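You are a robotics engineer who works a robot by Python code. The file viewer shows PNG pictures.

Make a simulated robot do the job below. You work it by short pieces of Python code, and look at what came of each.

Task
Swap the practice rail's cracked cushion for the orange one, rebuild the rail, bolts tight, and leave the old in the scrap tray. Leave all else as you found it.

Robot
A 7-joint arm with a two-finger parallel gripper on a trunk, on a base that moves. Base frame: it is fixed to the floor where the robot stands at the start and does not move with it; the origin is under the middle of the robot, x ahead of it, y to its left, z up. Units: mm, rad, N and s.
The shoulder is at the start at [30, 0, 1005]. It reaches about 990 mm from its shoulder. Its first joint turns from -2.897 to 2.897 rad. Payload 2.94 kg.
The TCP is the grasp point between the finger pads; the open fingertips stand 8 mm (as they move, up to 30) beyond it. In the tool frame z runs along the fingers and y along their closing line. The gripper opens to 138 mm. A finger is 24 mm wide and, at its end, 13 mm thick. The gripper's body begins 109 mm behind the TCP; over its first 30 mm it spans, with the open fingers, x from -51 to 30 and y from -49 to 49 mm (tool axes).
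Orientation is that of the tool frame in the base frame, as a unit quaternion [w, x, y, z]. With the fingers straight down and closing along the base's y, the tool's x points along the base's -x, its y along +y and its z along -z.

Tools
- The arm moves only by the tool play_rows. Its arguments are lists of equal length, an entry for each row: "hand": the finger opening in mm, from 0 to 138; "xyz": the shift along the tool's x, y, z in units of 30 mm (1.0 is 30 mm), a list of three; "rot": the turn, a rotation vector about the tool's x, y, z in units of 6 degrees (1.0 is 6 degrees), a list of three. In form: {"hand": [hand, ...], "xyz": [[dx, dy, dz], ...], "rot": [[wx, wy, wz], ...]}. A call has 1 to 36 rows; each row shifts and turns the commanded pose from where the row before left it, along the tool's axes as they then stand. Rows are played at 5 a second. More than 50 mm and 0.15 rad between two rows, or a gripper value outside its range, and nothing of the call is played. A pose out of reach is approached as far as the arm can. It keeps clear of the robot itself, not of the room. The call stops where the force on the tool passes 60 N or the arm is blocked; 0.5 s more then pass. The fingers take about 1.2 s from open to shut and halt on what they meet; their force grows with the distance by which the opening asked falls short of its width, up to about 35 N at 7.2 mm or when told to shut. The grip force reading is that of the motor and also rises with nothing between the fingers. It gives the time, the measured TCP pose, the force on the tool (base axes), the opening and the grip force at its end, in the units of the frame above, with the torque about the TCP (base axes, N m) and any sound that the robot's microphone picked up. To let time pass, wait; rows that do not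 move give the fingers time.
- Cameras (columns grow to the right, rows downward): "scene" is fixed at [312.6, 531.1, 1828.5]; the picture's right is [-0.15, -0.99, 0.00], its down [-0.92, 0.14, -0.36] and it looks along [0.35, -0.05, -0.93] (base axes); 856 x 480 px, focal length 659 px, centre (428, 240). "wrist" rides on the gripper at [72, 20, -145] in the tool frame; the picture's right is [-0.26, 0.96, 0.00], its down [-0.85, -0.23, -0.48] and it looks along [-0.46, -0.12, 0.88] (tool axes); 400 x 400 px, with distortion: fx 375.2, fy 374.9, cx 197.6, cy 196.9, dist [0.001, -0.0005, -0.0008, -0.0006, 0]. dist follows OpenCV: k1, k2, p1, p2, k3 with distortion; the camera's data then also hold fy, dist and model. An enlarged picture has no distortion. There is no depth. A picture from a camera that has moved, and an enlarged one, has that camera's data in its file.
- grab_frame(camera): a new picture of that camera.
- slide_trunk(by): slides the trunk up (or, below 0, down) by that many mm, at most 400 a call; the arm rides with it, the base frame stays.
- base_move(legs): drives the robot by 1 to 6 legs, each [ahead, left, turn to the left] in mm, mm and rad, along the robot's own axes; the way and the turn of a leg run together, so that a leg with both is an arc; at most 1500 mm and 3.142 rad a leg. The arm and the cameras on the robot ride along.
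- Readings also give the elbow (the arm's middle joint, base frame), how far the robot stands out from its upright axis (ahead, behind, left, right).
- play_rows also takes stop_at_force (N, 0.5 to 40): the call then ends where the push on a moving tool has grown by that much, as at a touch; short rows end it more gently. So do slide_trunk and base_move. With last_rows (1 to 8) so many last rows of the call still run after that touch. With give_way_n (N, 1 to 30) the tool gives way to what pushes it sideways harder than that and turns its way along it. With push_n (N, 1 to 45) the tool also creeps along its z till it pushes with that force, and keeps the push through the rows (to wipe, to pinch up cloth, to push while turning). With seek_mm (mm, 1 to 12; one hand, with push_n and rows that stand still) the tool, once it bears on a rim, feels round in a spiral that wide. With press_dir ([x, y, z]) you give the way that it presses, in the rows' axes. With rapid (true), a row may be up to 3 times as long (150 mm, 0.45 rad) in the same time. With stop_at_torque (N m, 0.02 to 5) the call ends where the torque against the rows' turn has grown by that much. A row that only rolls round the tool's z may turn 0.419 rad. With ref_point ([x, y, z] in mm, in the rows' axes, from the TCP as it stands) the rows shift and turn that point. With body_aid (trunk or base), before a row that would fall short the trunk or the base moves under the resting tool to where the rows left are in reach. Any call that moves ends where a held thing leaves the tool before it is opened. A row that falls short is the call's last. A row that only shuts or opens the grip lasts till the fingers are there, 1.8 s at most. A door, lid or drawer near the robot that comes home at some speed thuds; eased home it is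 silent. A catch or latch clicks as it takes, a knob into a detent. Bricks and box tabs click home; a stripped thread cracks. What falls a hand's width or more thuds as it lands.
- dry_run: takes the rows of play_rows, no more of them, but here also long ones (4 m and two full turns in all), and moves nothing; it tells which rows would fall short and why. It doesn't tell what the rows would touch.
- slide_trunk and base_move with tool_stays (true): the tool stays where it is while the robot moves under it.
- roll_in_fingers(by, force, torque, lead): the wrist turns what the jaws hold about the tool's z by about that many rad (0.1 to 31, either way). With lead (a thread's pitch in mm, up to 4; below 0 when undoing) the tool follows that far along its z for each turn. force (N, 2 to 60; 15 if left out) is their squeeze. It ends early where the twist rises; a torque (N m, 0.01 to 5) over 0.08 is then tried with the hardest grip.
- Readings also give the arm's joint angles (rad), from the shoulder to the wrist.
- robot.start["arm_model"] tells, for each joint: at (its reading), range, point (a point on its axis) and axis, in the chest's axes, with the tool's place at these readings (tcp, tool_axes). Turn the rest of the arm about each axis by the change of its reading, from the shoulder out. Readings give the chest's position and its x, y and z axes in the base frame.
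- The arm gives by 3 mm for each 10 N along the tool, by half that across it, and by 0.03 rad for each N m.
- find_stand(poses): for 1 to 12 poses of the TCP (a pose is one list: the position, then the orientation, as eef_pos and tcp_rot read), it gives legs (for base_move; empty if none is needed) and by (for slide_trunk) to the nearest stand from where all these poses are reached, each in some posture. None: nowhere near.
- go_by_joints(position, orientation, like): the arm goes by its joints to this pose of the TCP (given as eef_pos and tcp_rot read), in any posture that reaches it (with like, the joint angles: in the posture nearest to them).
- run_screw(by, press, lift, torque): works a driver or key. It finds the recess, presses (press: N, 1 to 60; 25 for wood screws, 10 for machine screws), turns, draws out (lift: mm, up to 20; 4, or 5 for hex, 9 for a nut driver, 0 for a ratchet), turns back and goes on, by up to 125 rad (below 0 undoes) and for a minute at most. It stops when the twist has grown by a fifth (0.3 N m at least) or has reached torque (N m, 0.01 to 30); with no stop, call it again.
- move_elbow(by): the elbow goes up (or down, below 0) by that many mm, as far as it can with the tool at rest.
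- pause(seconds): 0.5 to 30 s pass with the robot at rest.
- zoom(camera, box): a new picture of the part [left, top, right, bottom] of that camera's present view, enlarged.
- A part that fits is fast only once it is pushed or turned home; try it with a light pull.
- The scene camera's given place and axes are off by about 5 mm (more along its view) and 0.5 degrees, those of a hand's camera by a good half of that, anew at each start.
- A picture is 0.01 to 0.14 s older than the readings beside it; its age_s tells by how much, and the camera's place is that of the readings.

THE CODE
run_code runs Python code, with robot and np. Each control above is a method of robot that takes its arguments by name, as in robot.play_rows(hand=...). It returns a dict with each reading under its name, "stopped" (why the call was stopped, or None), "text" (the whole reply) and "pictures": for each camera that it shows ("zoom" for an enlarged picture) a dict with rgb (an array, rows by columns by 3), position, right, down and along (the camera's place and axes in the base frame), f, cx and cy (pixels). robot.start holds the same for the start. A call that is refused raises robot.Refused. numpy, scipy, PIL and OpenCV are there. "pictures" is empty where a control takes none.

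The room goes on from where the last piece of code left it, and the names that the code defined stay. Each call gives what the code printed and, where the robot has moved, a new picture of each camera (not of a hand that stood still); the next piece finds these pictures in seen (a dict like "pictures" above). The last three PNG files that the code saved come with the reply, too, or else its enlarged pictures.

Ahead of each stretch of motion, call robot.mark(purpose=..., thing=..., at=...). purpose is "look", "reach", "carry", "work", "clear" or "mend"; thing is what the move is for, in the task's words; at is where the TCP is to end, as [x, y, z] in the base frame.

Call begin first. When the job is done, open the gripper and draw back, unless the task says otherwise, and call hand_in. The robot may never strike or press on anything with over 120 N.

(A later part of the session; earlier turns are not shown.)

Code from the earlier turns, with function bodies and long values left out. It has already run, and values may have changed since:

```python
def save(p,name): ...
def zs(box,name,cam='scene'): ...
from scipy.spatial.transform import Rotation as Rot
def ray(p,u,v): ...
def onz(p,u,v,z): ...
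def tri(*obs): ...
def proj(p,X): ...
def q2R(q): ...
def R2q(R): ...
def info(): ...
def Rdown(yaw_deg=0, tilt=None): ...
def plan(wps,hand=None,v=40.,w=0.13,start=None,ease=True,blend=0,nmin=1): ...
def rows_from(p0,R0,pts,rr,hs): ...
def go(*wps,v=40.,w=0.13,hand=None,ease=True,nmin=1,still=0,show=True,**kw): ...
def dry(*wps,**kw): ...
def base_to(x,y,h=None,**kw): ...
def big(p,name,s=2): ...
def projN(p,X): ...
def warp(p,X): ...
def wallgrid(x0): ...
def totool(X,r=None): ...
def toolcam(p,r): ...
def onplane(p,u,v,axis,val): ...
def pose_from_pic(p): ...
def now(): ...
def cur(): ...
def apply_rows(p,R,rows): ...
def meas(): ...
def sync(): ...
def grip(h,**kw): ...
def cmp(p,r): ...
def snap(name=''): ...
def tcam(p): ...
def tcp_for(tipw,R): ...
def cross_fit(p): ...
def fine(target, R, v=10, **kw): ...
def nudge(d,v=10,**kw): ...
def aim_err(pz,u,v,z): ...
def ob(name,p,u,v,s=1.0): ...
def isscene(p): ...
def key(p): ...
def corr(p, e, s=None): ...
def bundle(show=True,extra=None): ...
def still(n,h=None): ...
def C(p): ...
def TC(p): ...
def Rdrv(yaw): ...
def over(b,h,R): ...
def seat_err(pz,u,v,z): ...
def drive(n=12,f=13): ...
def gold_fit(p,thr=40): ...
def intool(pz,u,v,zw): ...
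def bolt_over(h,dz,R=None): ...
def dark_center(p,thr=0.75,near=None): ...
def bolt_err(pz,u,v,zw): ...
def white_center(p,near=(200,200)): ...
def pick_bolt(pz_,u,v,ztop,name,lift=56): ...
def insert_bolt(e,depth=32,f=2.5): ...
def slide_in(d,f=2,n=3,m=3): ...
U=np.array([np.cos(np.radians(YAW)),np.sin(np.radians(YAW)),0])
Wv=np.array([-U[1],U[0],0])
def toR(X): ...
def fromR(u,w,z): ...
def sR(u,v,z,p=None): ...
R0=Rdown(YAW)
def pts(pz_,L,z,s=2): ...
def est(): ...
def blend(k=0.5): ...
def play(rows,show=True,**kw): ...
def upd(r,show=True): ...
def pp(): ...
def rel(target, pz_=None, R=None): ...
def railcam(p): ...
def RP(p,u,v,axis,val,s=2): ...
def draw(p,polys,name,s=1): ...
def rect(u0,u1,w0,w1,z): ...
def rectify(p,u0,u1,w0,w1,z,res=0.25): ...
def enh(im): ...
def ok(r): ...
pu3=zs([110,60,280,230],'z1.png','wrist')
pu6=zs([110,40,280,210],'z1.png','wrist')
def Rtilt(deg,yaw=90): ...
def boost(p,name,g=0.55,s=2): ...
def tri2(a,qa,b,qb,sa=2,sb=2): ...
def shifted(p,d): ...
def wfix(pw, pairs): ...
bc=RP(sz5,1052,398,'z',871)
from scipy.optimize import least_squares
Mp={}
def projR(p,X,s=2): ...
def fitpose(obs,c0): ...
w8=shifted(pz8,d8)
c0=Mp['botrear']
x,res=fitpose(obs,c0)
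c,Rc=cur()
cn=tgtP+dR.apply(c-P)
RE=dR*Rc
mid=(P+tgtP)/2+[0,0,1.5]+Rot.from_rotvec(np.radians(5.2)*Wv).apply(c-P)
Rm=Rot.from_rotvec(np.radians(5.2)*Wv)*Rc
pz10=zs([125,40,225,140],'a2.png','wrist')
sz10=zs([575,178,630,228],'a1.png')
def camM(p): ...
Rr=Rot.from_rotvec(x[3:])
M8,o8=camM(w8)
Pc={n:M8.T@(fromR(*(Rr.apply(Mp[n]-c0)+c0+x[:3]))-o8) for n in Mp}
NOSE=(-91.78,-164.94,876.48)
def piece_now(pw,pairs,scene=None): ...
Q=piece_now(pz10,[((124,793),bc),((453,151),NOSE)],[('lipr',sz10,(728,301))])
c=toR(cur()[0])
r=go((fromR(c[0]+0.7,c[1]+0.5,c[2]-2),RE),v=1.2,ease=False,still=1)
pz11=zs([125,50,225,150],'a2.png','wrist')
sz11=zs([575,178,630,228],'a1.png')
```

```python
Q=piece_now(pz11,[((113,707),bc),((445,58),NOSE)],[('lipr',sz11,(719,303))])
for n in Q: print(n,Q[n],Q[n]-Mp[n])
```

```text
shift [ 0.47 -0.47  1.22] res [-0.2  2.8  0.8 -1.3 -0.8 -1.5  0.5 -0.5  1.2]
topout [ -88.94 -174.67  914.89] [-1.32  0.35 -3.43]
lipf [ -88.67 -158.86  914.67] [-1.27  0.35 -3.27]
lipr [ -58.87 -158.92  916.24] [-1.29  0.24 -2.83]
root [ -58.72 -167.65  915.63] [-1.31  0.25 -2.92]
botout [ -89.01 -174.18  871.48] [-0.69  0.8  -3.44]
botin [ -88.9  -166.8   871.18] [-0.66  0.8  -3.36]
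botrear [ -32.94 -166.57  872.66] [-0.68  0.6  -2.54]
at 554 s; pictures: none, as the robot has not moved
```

```python
c=toR(cur()[0])
r=go((fromR(c[0],c[1]+0.1,c[2]-4.5),RE),v=1.2,ease=False,stop_at_force=2); ok(r); pp()
pz12=zs([125,50,225,150],'a2.png','wrist'); boost(pz12,'a2.png',0.6)
```

```text
t 555.3 rail [ -35.2 -170.5  925.7] F [-0.2  0.1  0.1] Tq [0.01 0.   0.01] w 8.1 gf 34.7 
  cam rail [ -36.55 -170.72  925.41] z [-0.1796, -0.0139, -0.9836] yaw 3.53 | err [-0.32 -0.08 -1.36] [-0.0028, -0.0006, -0.0045]
at 555 s; pictures: scene, wrist, a2.png
```

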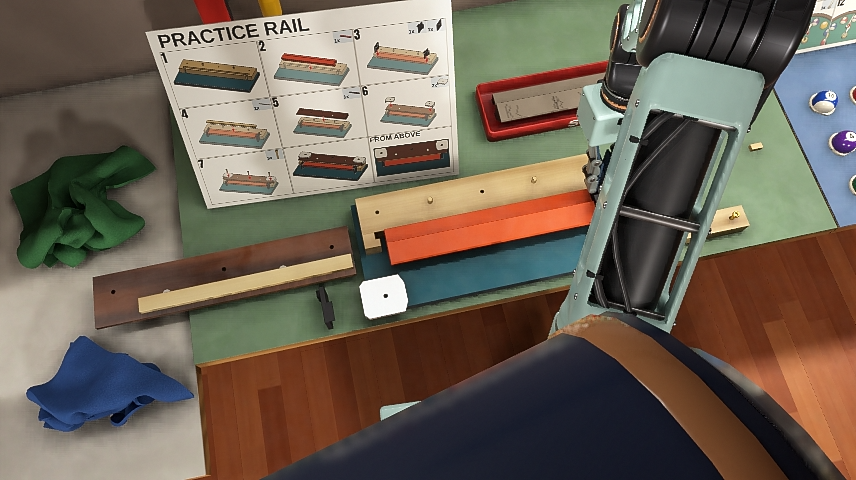

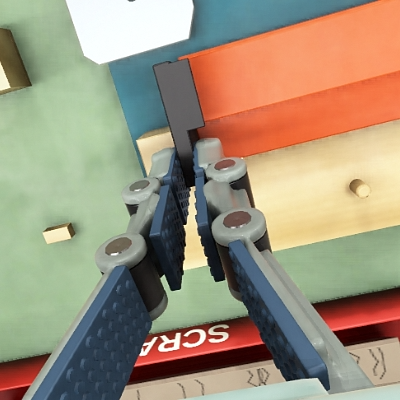

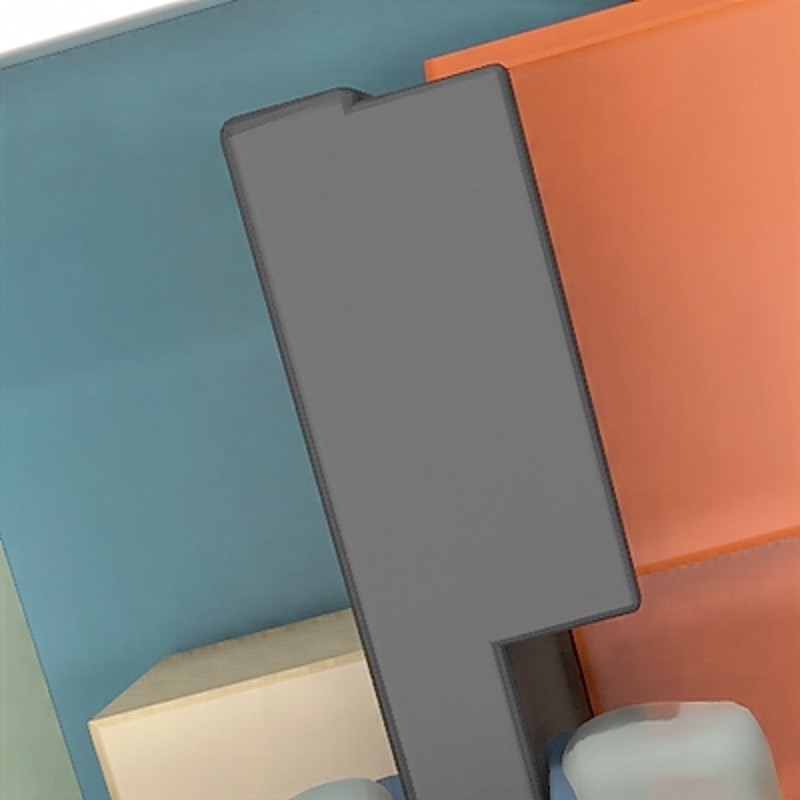

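```python
robot.mark(purpose='carry',thing='right end piece into its slot',at=fromR(-36,-171,907).tolist())
c=toR(cur()[0])
r=go((fromR(c[0],c[1],906),RE),v=3,ease=False,stop_at_force=2.5); ok(r); pp()
pz13=zs([110,50,260,200],'a2.png','wrist'); boost(pz13,'a2.png',0.6)
```

```text
t 557.0 rail [ -34.8 -170.9  906.5] F [-0.4  2.2  0. ] Tq [ 0.09  0.   -0.03] w 8.1 gf 34.7 
  cam rail [ -35.6  -171.39  905.18] z [-0.1787, -0.01, -0.9839] yaw 3.68 | err [ 0.67 -0.69 -0.82] [0.0016, -0.0015, -0.0019]
at 557 s; pictures: scene, wrist, a2.png
```

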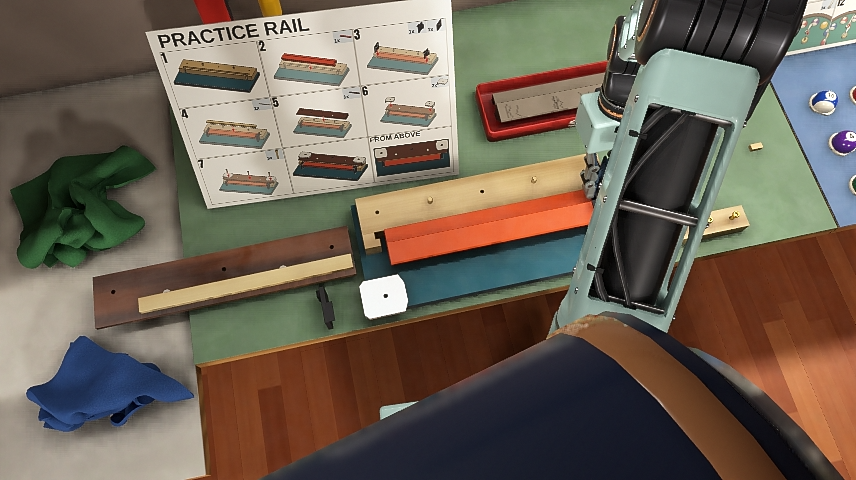

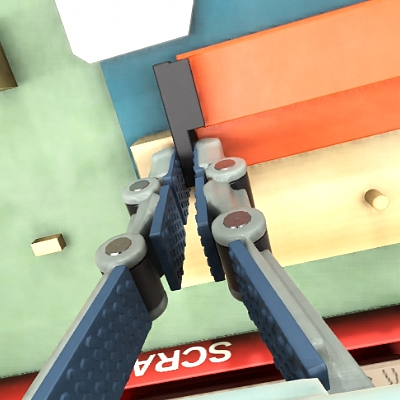

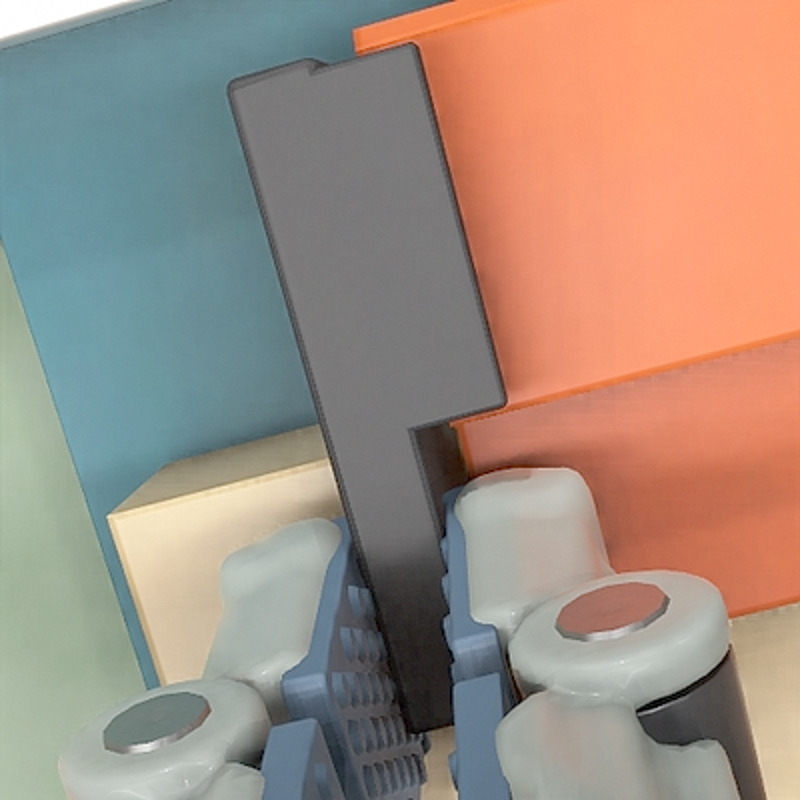

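```python
robot.mark(purpose='clear',thing='right end piece',at=fromR(-35,-171,925).tolist())
c=toR(cur()[0])
rows=plan([(fromR(c[0],c[1],c[2]+0.8),RE,7),(fromR(c[0],c[1],c[2]+1.2),RE,11),(fromR(c[0],c[1],c[2]+1.5),RE,15),(fromR(c[0],c[1],c[2]+2),RE,18)],v=0.5,ease=False)
r=play(dict(hand=[7,11,15,18],xyz=[[0,0,-0.5/30]]*4,rot=[[0,0,0]]*4)); ok(r)
pz14=zs([110,50,260,200],'a2.png','wrist'); boost(pz14,'a2.png',0.6)
sz14=zs([575,178,630,228],'a1.png'); boost(sz14,'a1.png',0.5)
```

```text
t 558.0 rail [ -33.  -170.8  907.3] F [-0.2  0.6  0. ] Tq [-0.02  0.01 -0.02] w 18.3 gf 0.0
at 558 s; pictures: scene, wrist, a2.png, a1.png
```

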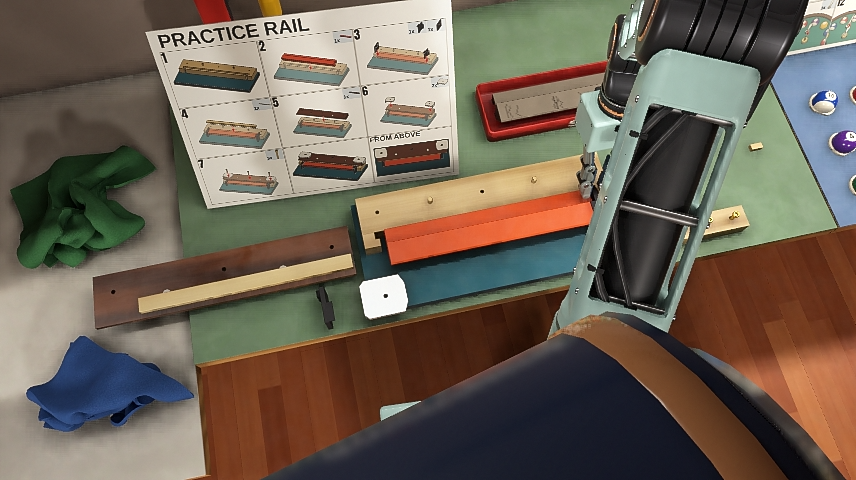

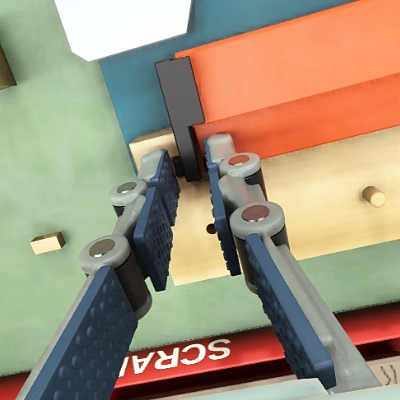

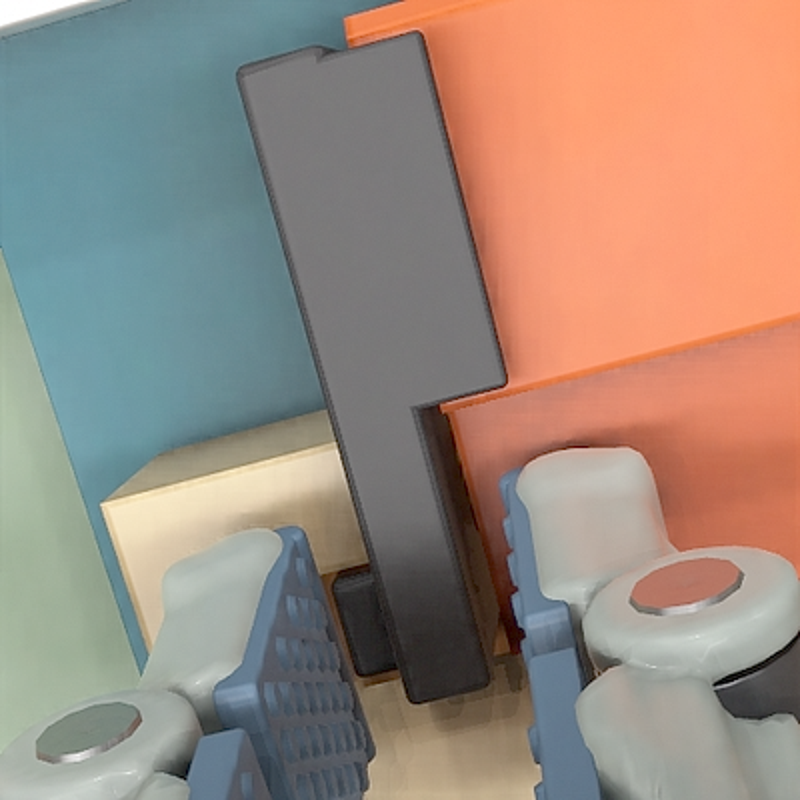

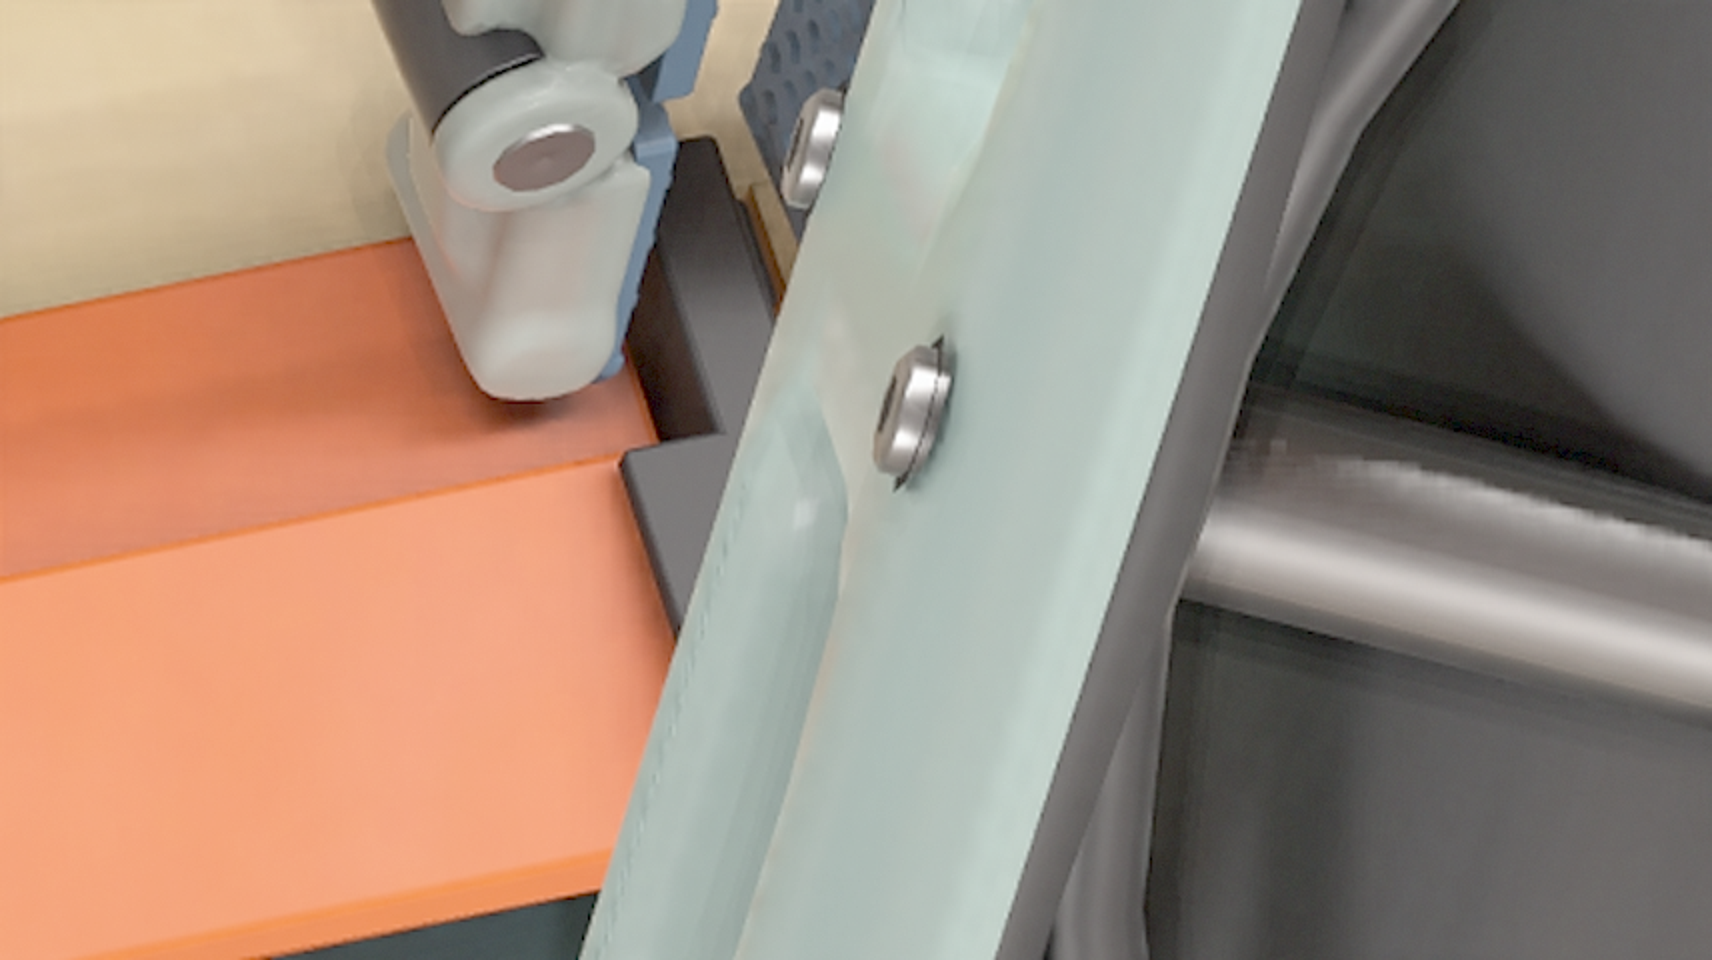

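```python
d=wfix(pz14,[((101,503),bc),((345,17),NOSE)]); print(d); w_=shifted(pz14,d)
print('lip rear',tri2(sz14,(622,453),w_,(508,386)),'root',tri2(sz14,(724,433),w_,(414,407)),'rear outer',tri2(sz14,(714,136),w_,(410,704)))
print('step edge',RP(sz14,0,581,'u',-56.9), RP(sz14,620,455,'u',-56.9))
```

```text
[0.32 0.39 0.07]
lip rear (array([ -58.47, -158.55,  885.97]), np.float64(0.11)) root (array([ -58.87, -166.89,  886.9 ]), np.float64(0.09)) rear outer (array([ -32.65, -174.56,  885.75]), np.float64(0.11))
step edge [ -56.9  -107.31  881.02] [ -56.9  -160.07  881.32]
at 558 s; pictures: none, as the robot has not moved
```

```python
c=toR(cur()[0])
r=go((fromR(c[0]+2,c[1],c[2]+16),RE,20),v=8)
if ok(r):
    robot.mark(purpose='reach',thing='left end piece',at=fromR(-109,275.4,888).tolist())
    r=go((fromR(-42,-140,938),Rot.from_rotvec(np.radians(8)*Wv)*R0,20),(fromR(-105,255,932),R0,20),(fromR(-107.3,275,920),R0,20),(fromR(-107.3,275,908.5),R0,20),v=38,still=1); ok(r); pp()
pl1=zs([110,40,280,210],'a1.png','wrist'); boost(pl1,'a1.png',0.6); boost(pu6,'a2.png',0.6); boost(pu3,'a3.png',0.6)
```

```text
t 559.5 rail [ -33.4 -170.   924.1] F [ 0.1 -0.1 -0.6] Tq [-0.03  0.    0.02] w 19.6 gf 0.1 
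t 562.9 rail [-106.3  277.8  909.3] F [0.  0.7 0. ] Tq [-0.02 -0.03 -0.04] w 19.6 gf 0.0 
  cam rail [-106.72  278.98  908.38] z [0.0004, 0.0033, -1.0] yaw 3.91 | err [ 0.31  4.01 -0.12] [0.0033, -0.0004, 0.0022]
at 563 s; pictures: scene, wrist, a1.png, a2.png, a3.png
```

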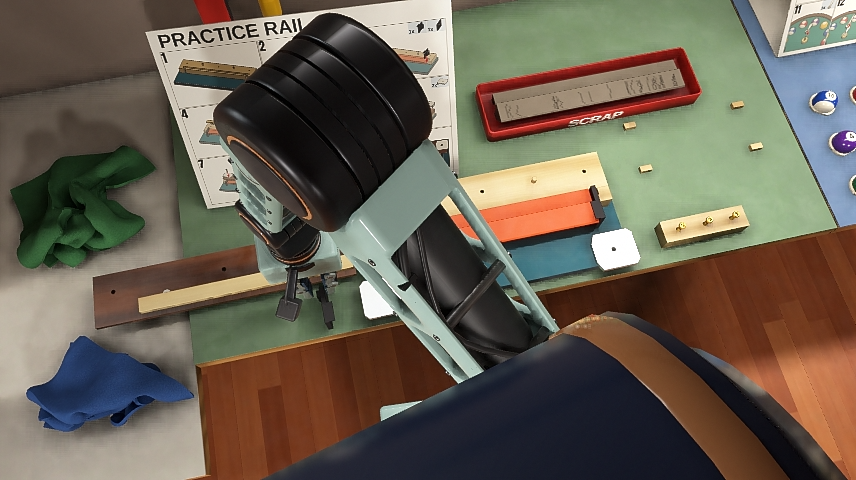

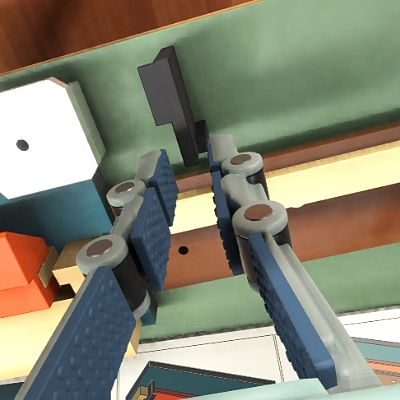

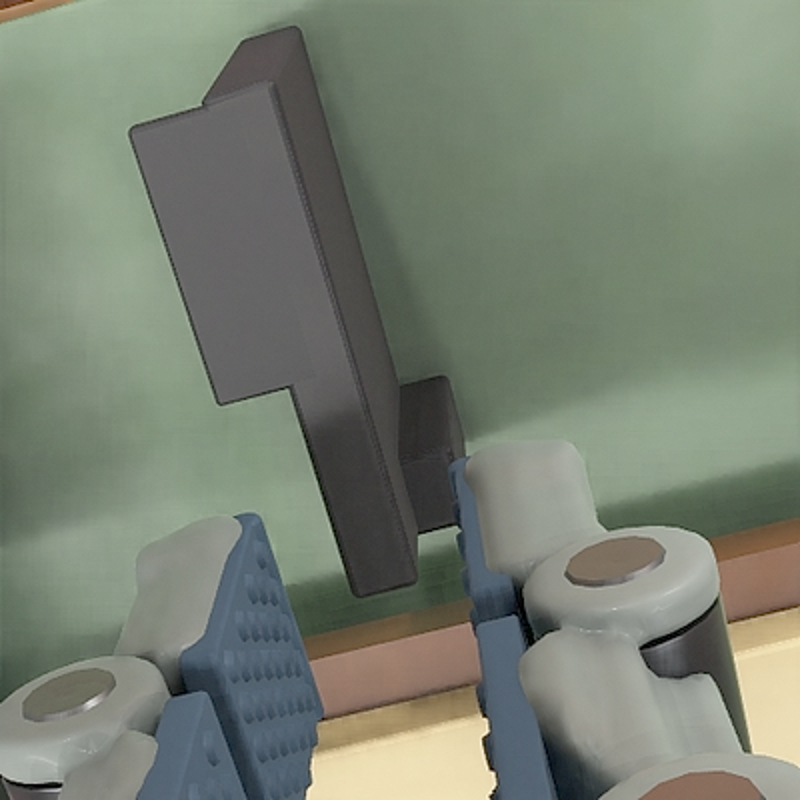

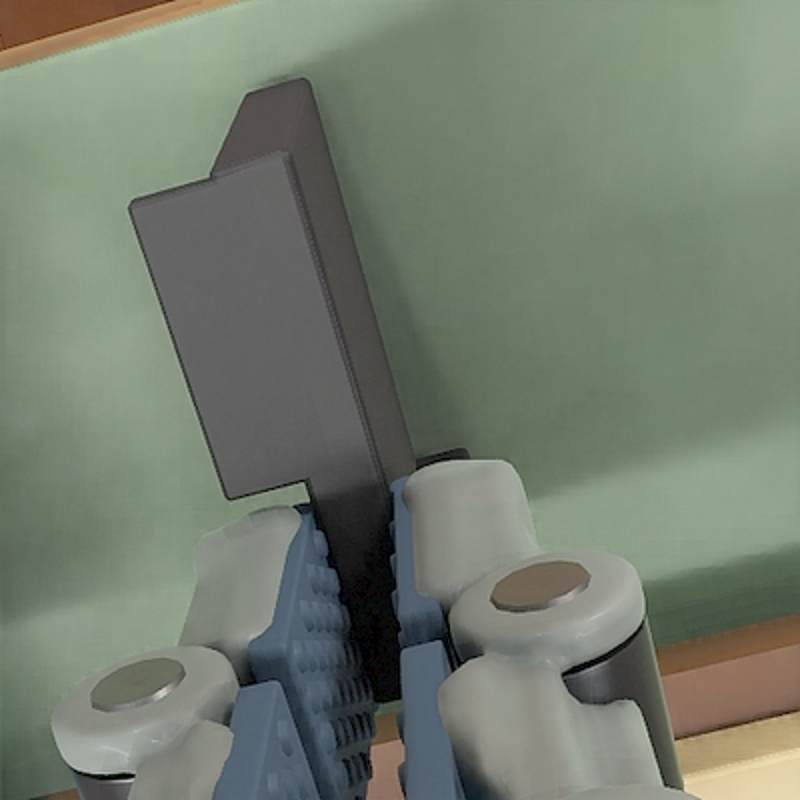

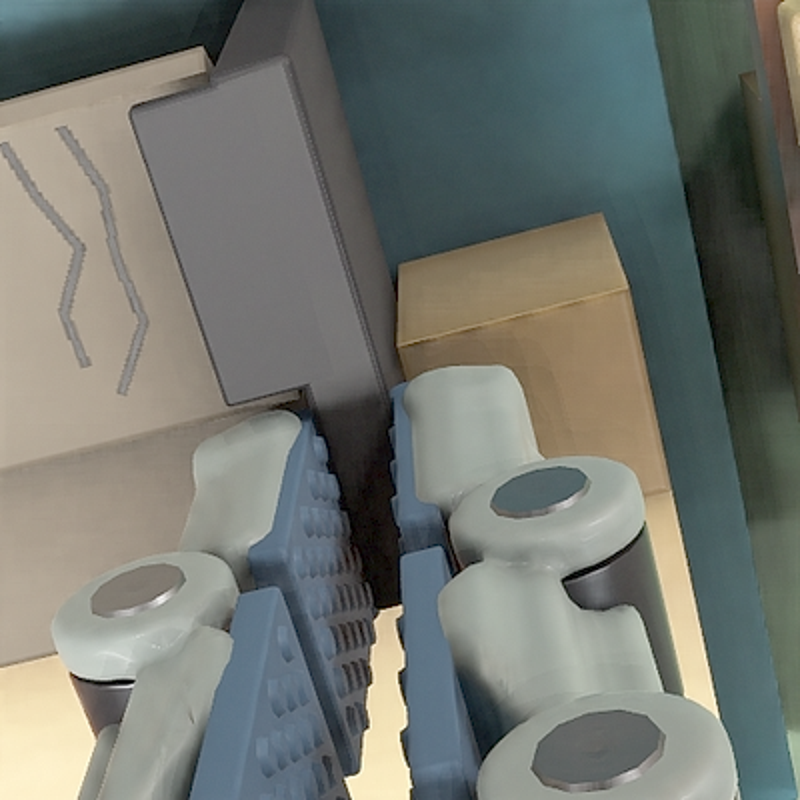

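```python
tp=pts(pl1,[(275,80),(417,583),(352,598),(127,129),(219,406)],866.3); print(tp)
wc=(tp[1,1]+tp[2,1])/2; ul=tp[4,0]
t=rel(fromR(ul+15.8,wc-0.5,886.6),pl1); print(toR(t))
c=toR(cur()[0]); tr=toR(t)
r=go((fromR(tr[0],tr[1],901),R0,20),(t,R0,20),v=6,still=1); ok(r); pp()
pl2=zs([110,40,280,210],'a1.png','wrist'); boost(pl2,'a1.png',0.6)
```

```text
[[-156.02  281.7   866.3 ]
 [ -99.56  281.71  866.3 ]
 [ -99.64  273.99  866.3 ]
 [-155.31  265.84  866.3 ]
 [-125.32  266.08  866.3 ]]
[-110.09  273.37  886.72]
t 564.4 rail [-108.6  273.1  885.7] F [-0.7 -1.1  0.1] Tq [ 0.01 -0.02  0.01] w 19.6 gf 0.1 
  cam rail [-109.11  273.42  886.25] z [-0.0019, 0.0007, -1.0] yaw 3.97 | err [ 0.98  0.11 -0.47] [0.0007, 0.0019, 0.0031]
at 564 s; pictures: scene, wrist, a1.png
```

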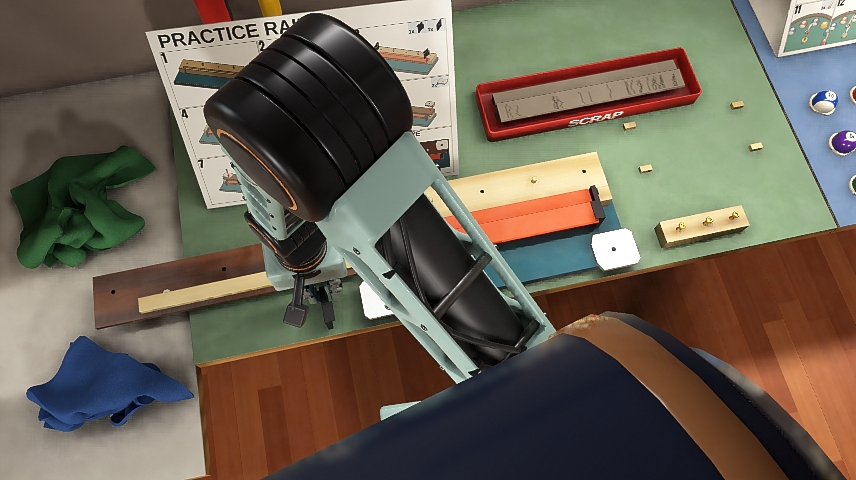

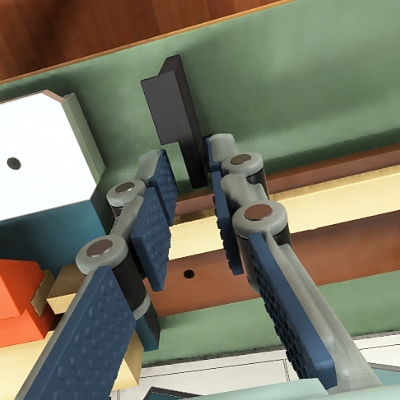

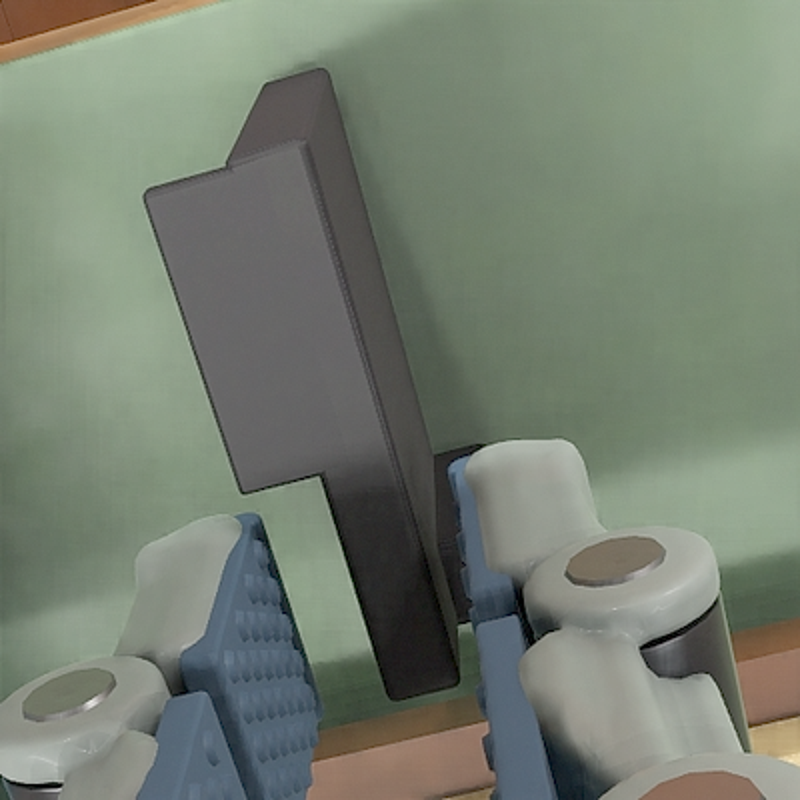

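```python
r=play(dict(hand=[16,12,2],xyz=[[0,0.8/30,0],[0,0.3/30,0],[0,0,0]],rot=[[0,0,0]]*3)); 
if r['gripper_force']<30: r=play(still(2))
pl3=zs([110,40,280,210],'a1.png','wrist'); boost(pl3,'a1.png',0.6)
if ok(r) and 6<r['width']<10:
    robot.mark(purpose='carry',thing='left end piece into its slot',at=fromR(-43,169.7,906).tolist())
    c=toR(cur()[0])
    r=go((fromR(c[0],c[1],925),R0),(fromR(-100,262,957),R0),(fromR(-45,178,965),R0),(fromR(-43.6,169.8,962),R0),(fromR(-43.6,169.8,953),R0),v=16,still=1); ok(r); pp()
    pl4=zs([120,40,260,180],'a2.png','wrist'); boost(pl4,'a2.png',0.6)
    sl4=zs([355,205,425,265],'a3.png'); boost(sl4,'a3.png',0.5)
```

```text
t 565.3 rail [-108.5  273.3  885.6] F [1.  0.1 0.2] Tq [ 0.01  0.01 -0.02] w 8.1 gf 34.8 
t 568.6 rail [-42.  169.5 953. ] F [ 0.4 -0.7  0.2] Tq [-0.02 -0.01 -0.03] w 8.1 gf 34.8 
  cam rail [-42.45 170.08 953.97] z [-0.0004, 0.0003, -1.0] yaw 4.09 | err [1.13 0.36 0.97] [0.0003, 0.0004, 0.0052]
at 569 s; pictures: scene, wrist, a1.png, a2.png, a3.png
```

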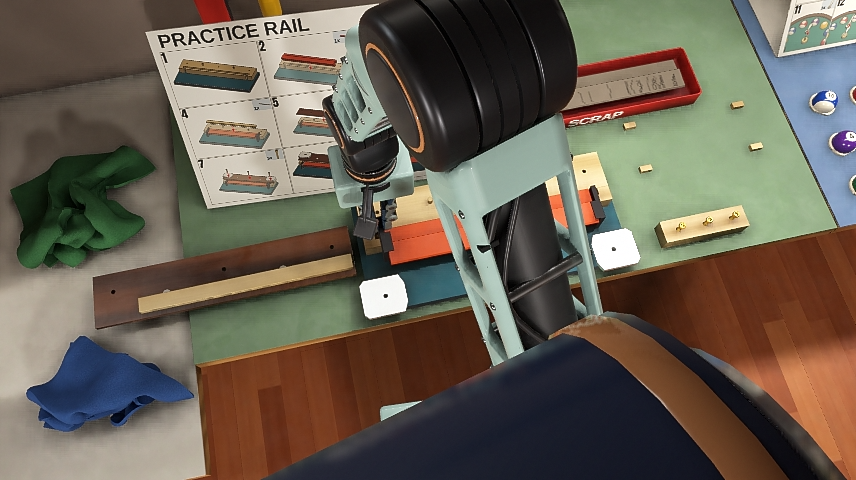

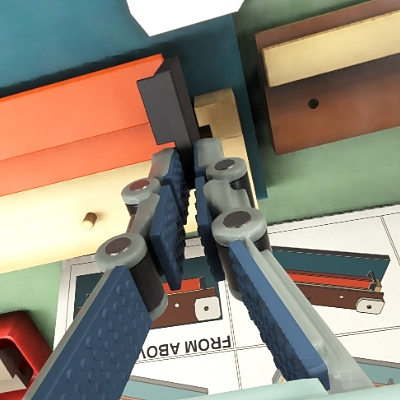

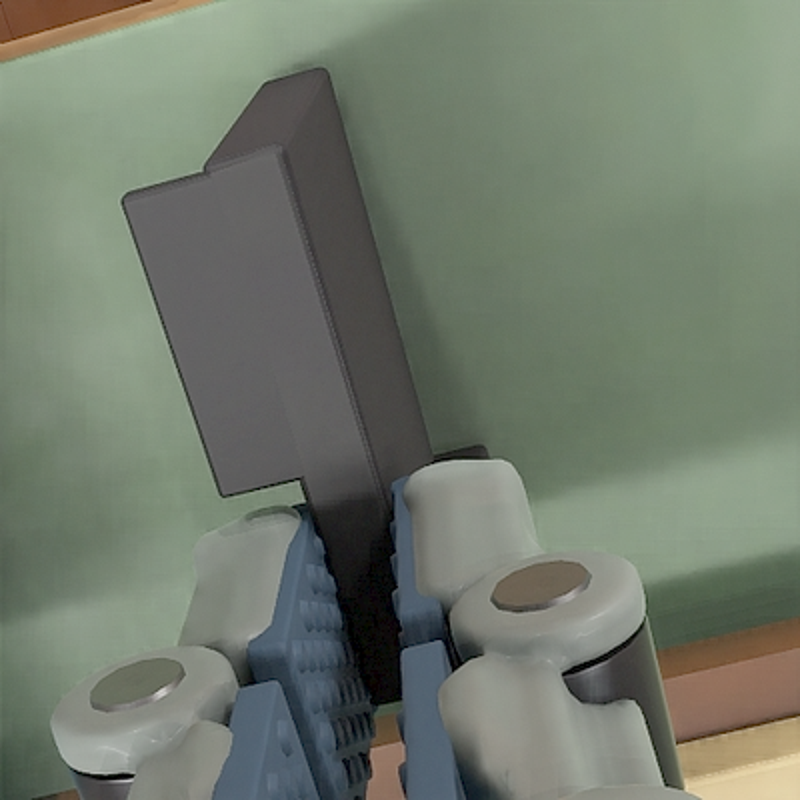

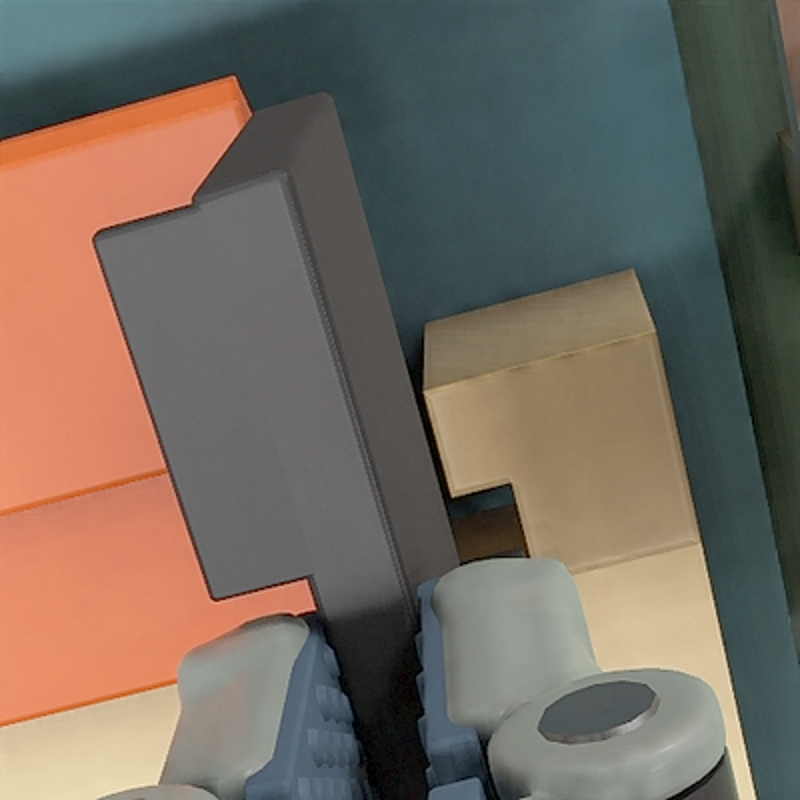

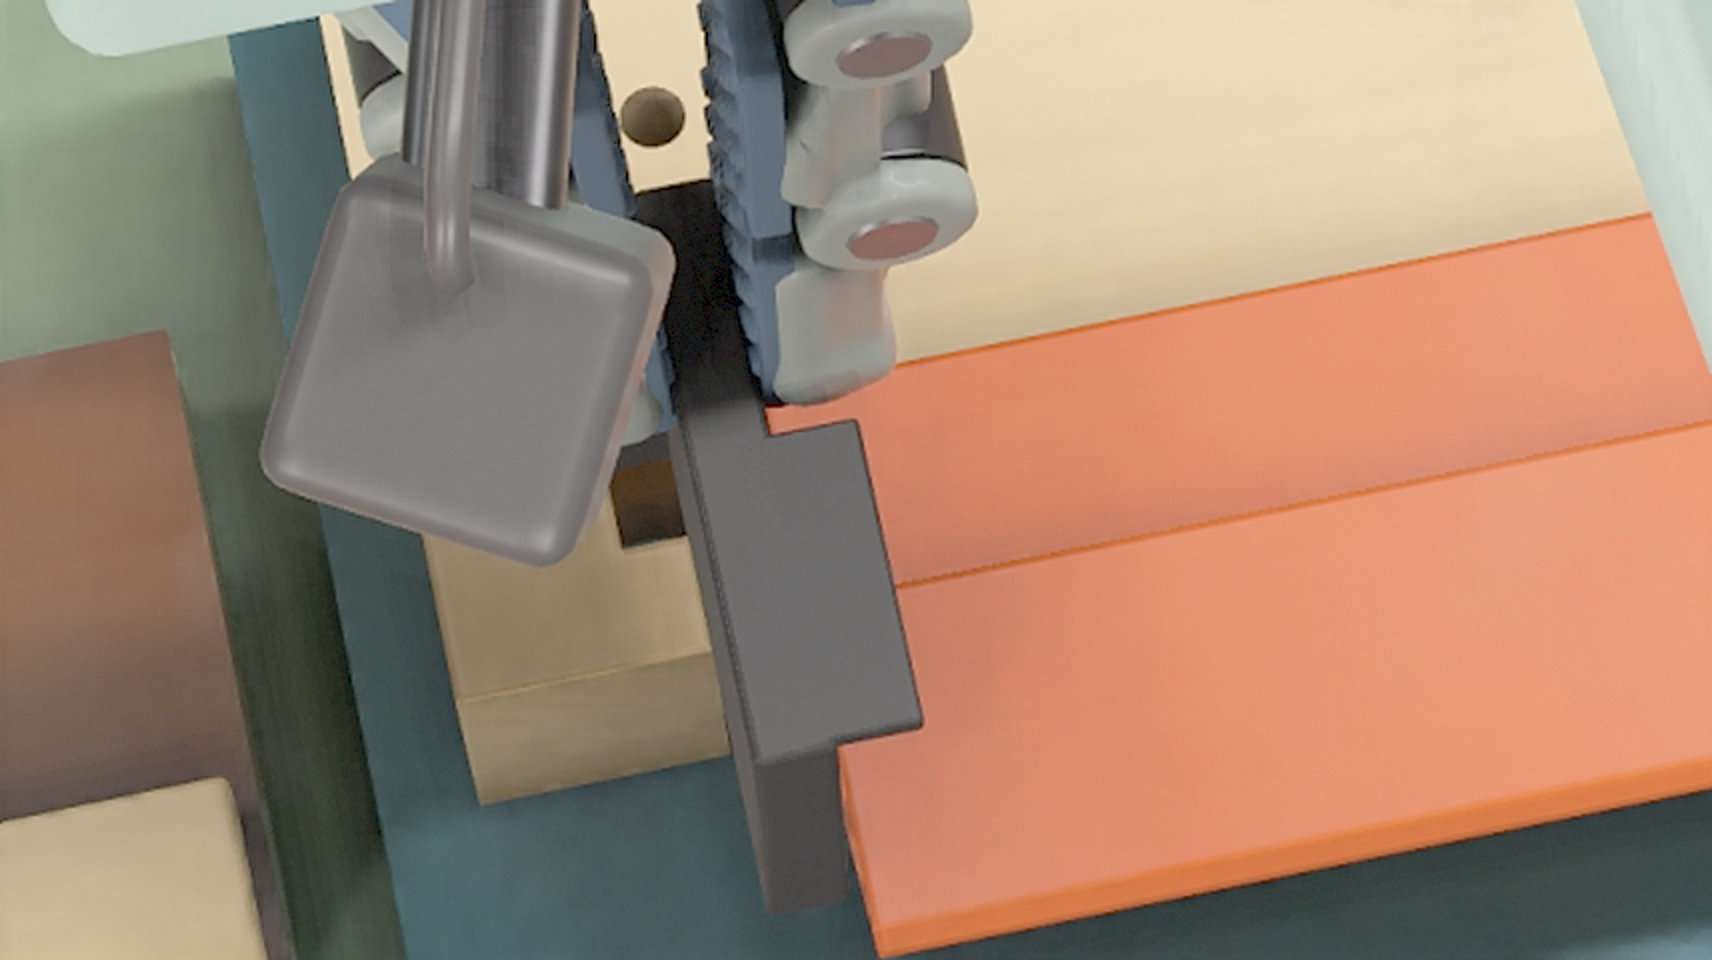

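```python
BL=RP(sl4,459,703,'z',871); PK=RP(sl4,622,548,'z',871); print(BL,PK)
IC=np.array([-56.07,175.08,871]); IP=np.array([-44.16,175.0,871])
LP=[((657,331),BL),((511,483),PK),((425,391),IC),((452,498),IP)]
def wfit(pw,pairs,reg=1.0):
    def f(d): return np.concatenate([projR(shifted(pw,d),X)-np.array(uv) for uv,X in pairs]+[d*reg])
    o_=least_squares(f,np.zeros(3)); print('shift',o_.x.round(2),'res',o_.fun.round(1)); return shifted(pw,o_.x)
wl4=wfit(pl4,LP)
ML={}
for nm,a,b in (('botout',(769,916),(331,92)),('botin',(849,900),(254,112)),('topout',(757,767),(290,168)),('lipf',(925,723),(91,236)),('lipr',(858,419),(213,602)),('root',(769,436),(313,575)),('nose',(880,957),(237,75))):
    ML[nm],e=tri2(sl4,a,wl4,b); print(nm,ML[nm],e)
zt=toR(pose_from_pic(pl4)[0])[2]-20; print(zt)
print('by z: top',pts(wl4,[(290,168),(91,236),(213,602),(313,575)],zt),'bottom',pts(wl4,[(331,92),(254,112),(458,565)],zt-44.8))
```

```text
[-56.25 199.83 871.  ] [-43.86 181.51 871.  ]
shift [-0.97 -0.23 -2.35] res [-2.5 -0.3  0.9  1.6  0.8 -0.1  0.9 -1.5 -1.  -0.2 -2.3]
botout [-89.29 174.93 886.94] 0.02
botin [-89.3  167.39 886.72] 0.25
topout [-90.01 173.95 929.97] 0.38
lipf [-89.13 158.19 930.27] 0.1
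lipr [-58.88 158.37 930.21] 0.08
root [-58.48 166.68 928.95] 0.43
nose [-91.6  165.4  875.24] 0.27
933.9668812247805
by z: top [[-90.69 174.57 933.97]
 [-89.72 158.99 933.97]
 [-60.18 159.16 933.97]
 [-60.37 167.55 933.97]] bottom [[-89.55 175.11 889.17]
 [-89.65 167.8  889.17]
 [-42.77 175.16 889.17]]
at 569 s; pictures: none, as the robot has not moved
```

```python
M4,o4=camM(wl4); PcL={n:M4.T@(fromR(*ML[n])-o4) for n in ML if n!='nose'}
c,Rc=cur(); dR=Rot.from_rotvec([0,0,np.radians(-0.15)])*Rot.from_rotvec(np.radians(-1.2)*U); P=c-[0,0,22]
cn=P+dR.apply(c-P); REL=dR*Rc
r=go((cn+[0,0,-3],REL),(cn+[0,0,-12.5],REL),v=2.5,ease=False,stop_at_force=2); ok(r); pp()
pl5=zs([120,40,260,180],'a2.png','wrist'); boost(pl5,'a2.png',0.6)
sl5=zs([355,205,425,265],'a3.png'); boost(sl5,'a3.png',0.5)
```

```text
t 570.1 rail [-42.8 168.1 945.9] F [-0.8  0.8 -0.1] Tq [ 0.   -0.02 -0.02] w 8.1 gf 34.8 stopped in row 5: the force on the tool changed by as much as was asked
!!! stopped in row 5: the force on the tool changed by as much as was asked; the commanded pose now lies on the row's line, as far along as the tool got
  cam rail [-42.75 169.16 945.49] z [0.0055, -0.0167, -0.9998] yaw 3.39 | err [ 0.92 -1.04 -0.21] [0.0042, -0.0042, -0.0043]
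at 570 s; pictures: scene, wrist, a2.png, a3.png
```

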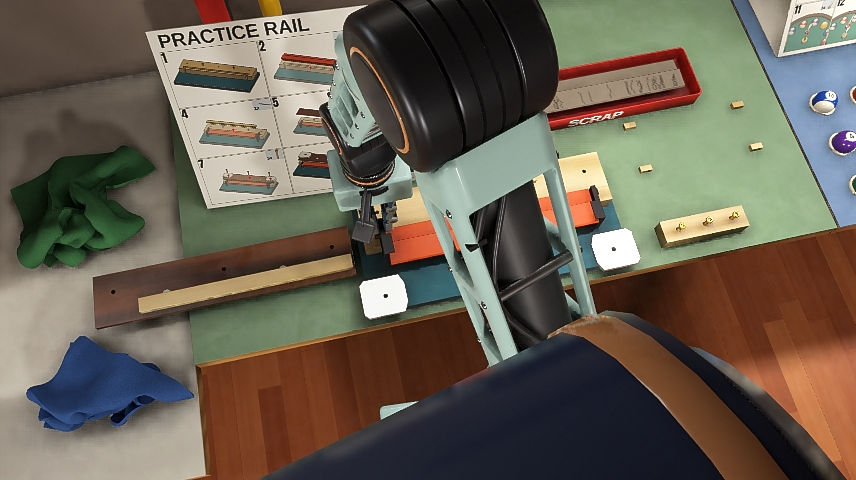

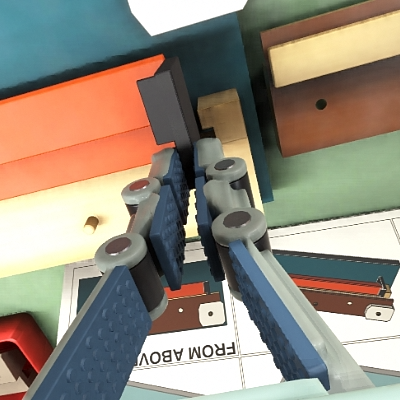

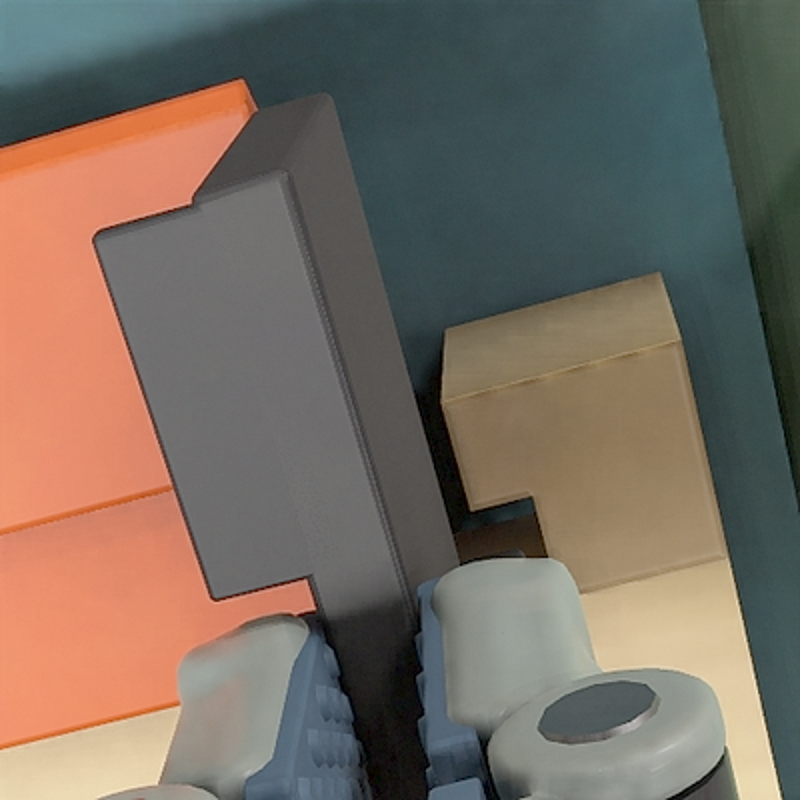

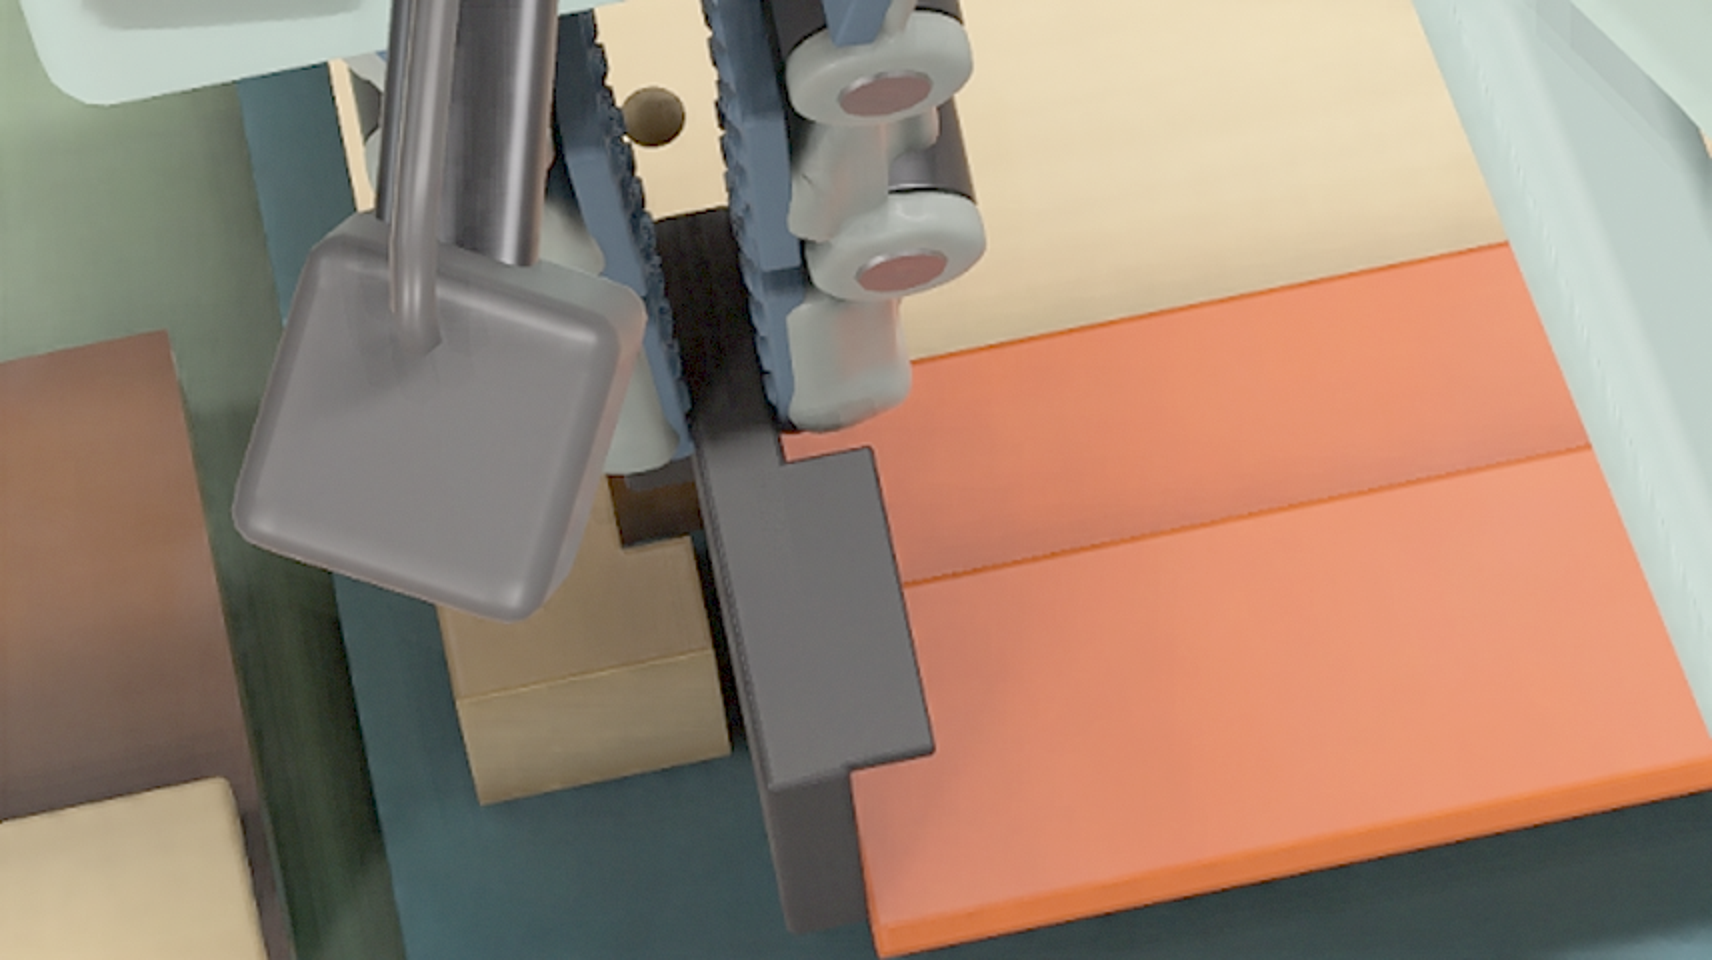

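```python
def pieceL(pw,pairs,scene):
    def f(d):
        q=shifted(pw,d); res=[projR(q,X)-np.array(uv) for uv,X in pairs]
        M,o=camM(q); res+=[projR(sp,toR(M@PcL[n]+o))-np.array(uv) for n,sp,uv in scene]
        return np.concatenate(res+[d*1.0])
    o_=least_squares(f,np.zeros(3)); M,o=camM(shifted(pw,o_.x)); print('shift',o_.x,'res',o_.fun.round(1))
    Q={n:toR(M@PcL[n]+o) for n in PcL}
    for n in Q: print(n,Q[n],Q[n]-ML[n])
    return Q
Q=pieceL(pl5,[((681,340),BL),((533,495),PK),((441,405),IC),((470,513),IP),((245,79),ML['nose'])],[('botout',sl5,(789,936)),('topout',sl5,(772,792)),('lipf',sl5,(937,750)),('lipr',sl5,(872,446))])
```

```text
shift [-0.67 -0.26 -1.32] res [-1.1 -1.9  0.3  2.5  2.6 -3.1  2.5 -2.8 -0.8  0.7 -0.5  0.  -4.   2.2 -0.6  0.6  1.8  1.1 -0.7 -0.3 -1.3]
botout [-88.93 173.39 879.19] [ 0.36 -1.54 -7.75]
botin [-89.03 165.85 879.1 ] [ 0.27 -1.54 -7.62]
topout [-89.87 173.17 922.23] [ 0.15 -0.78 -7.74]
lipf [-89.17 157.4  922.8 ] [-0.05 -0.78 -7.47]
lipr [-58.92 157.22 922.88] [-0.05 -1.15 -7.32]
root [-58.42 165.5  921.48] [ 0.06 -1.18 -7.46]
at 570 s; pictures: none, as the robot has not moved
```

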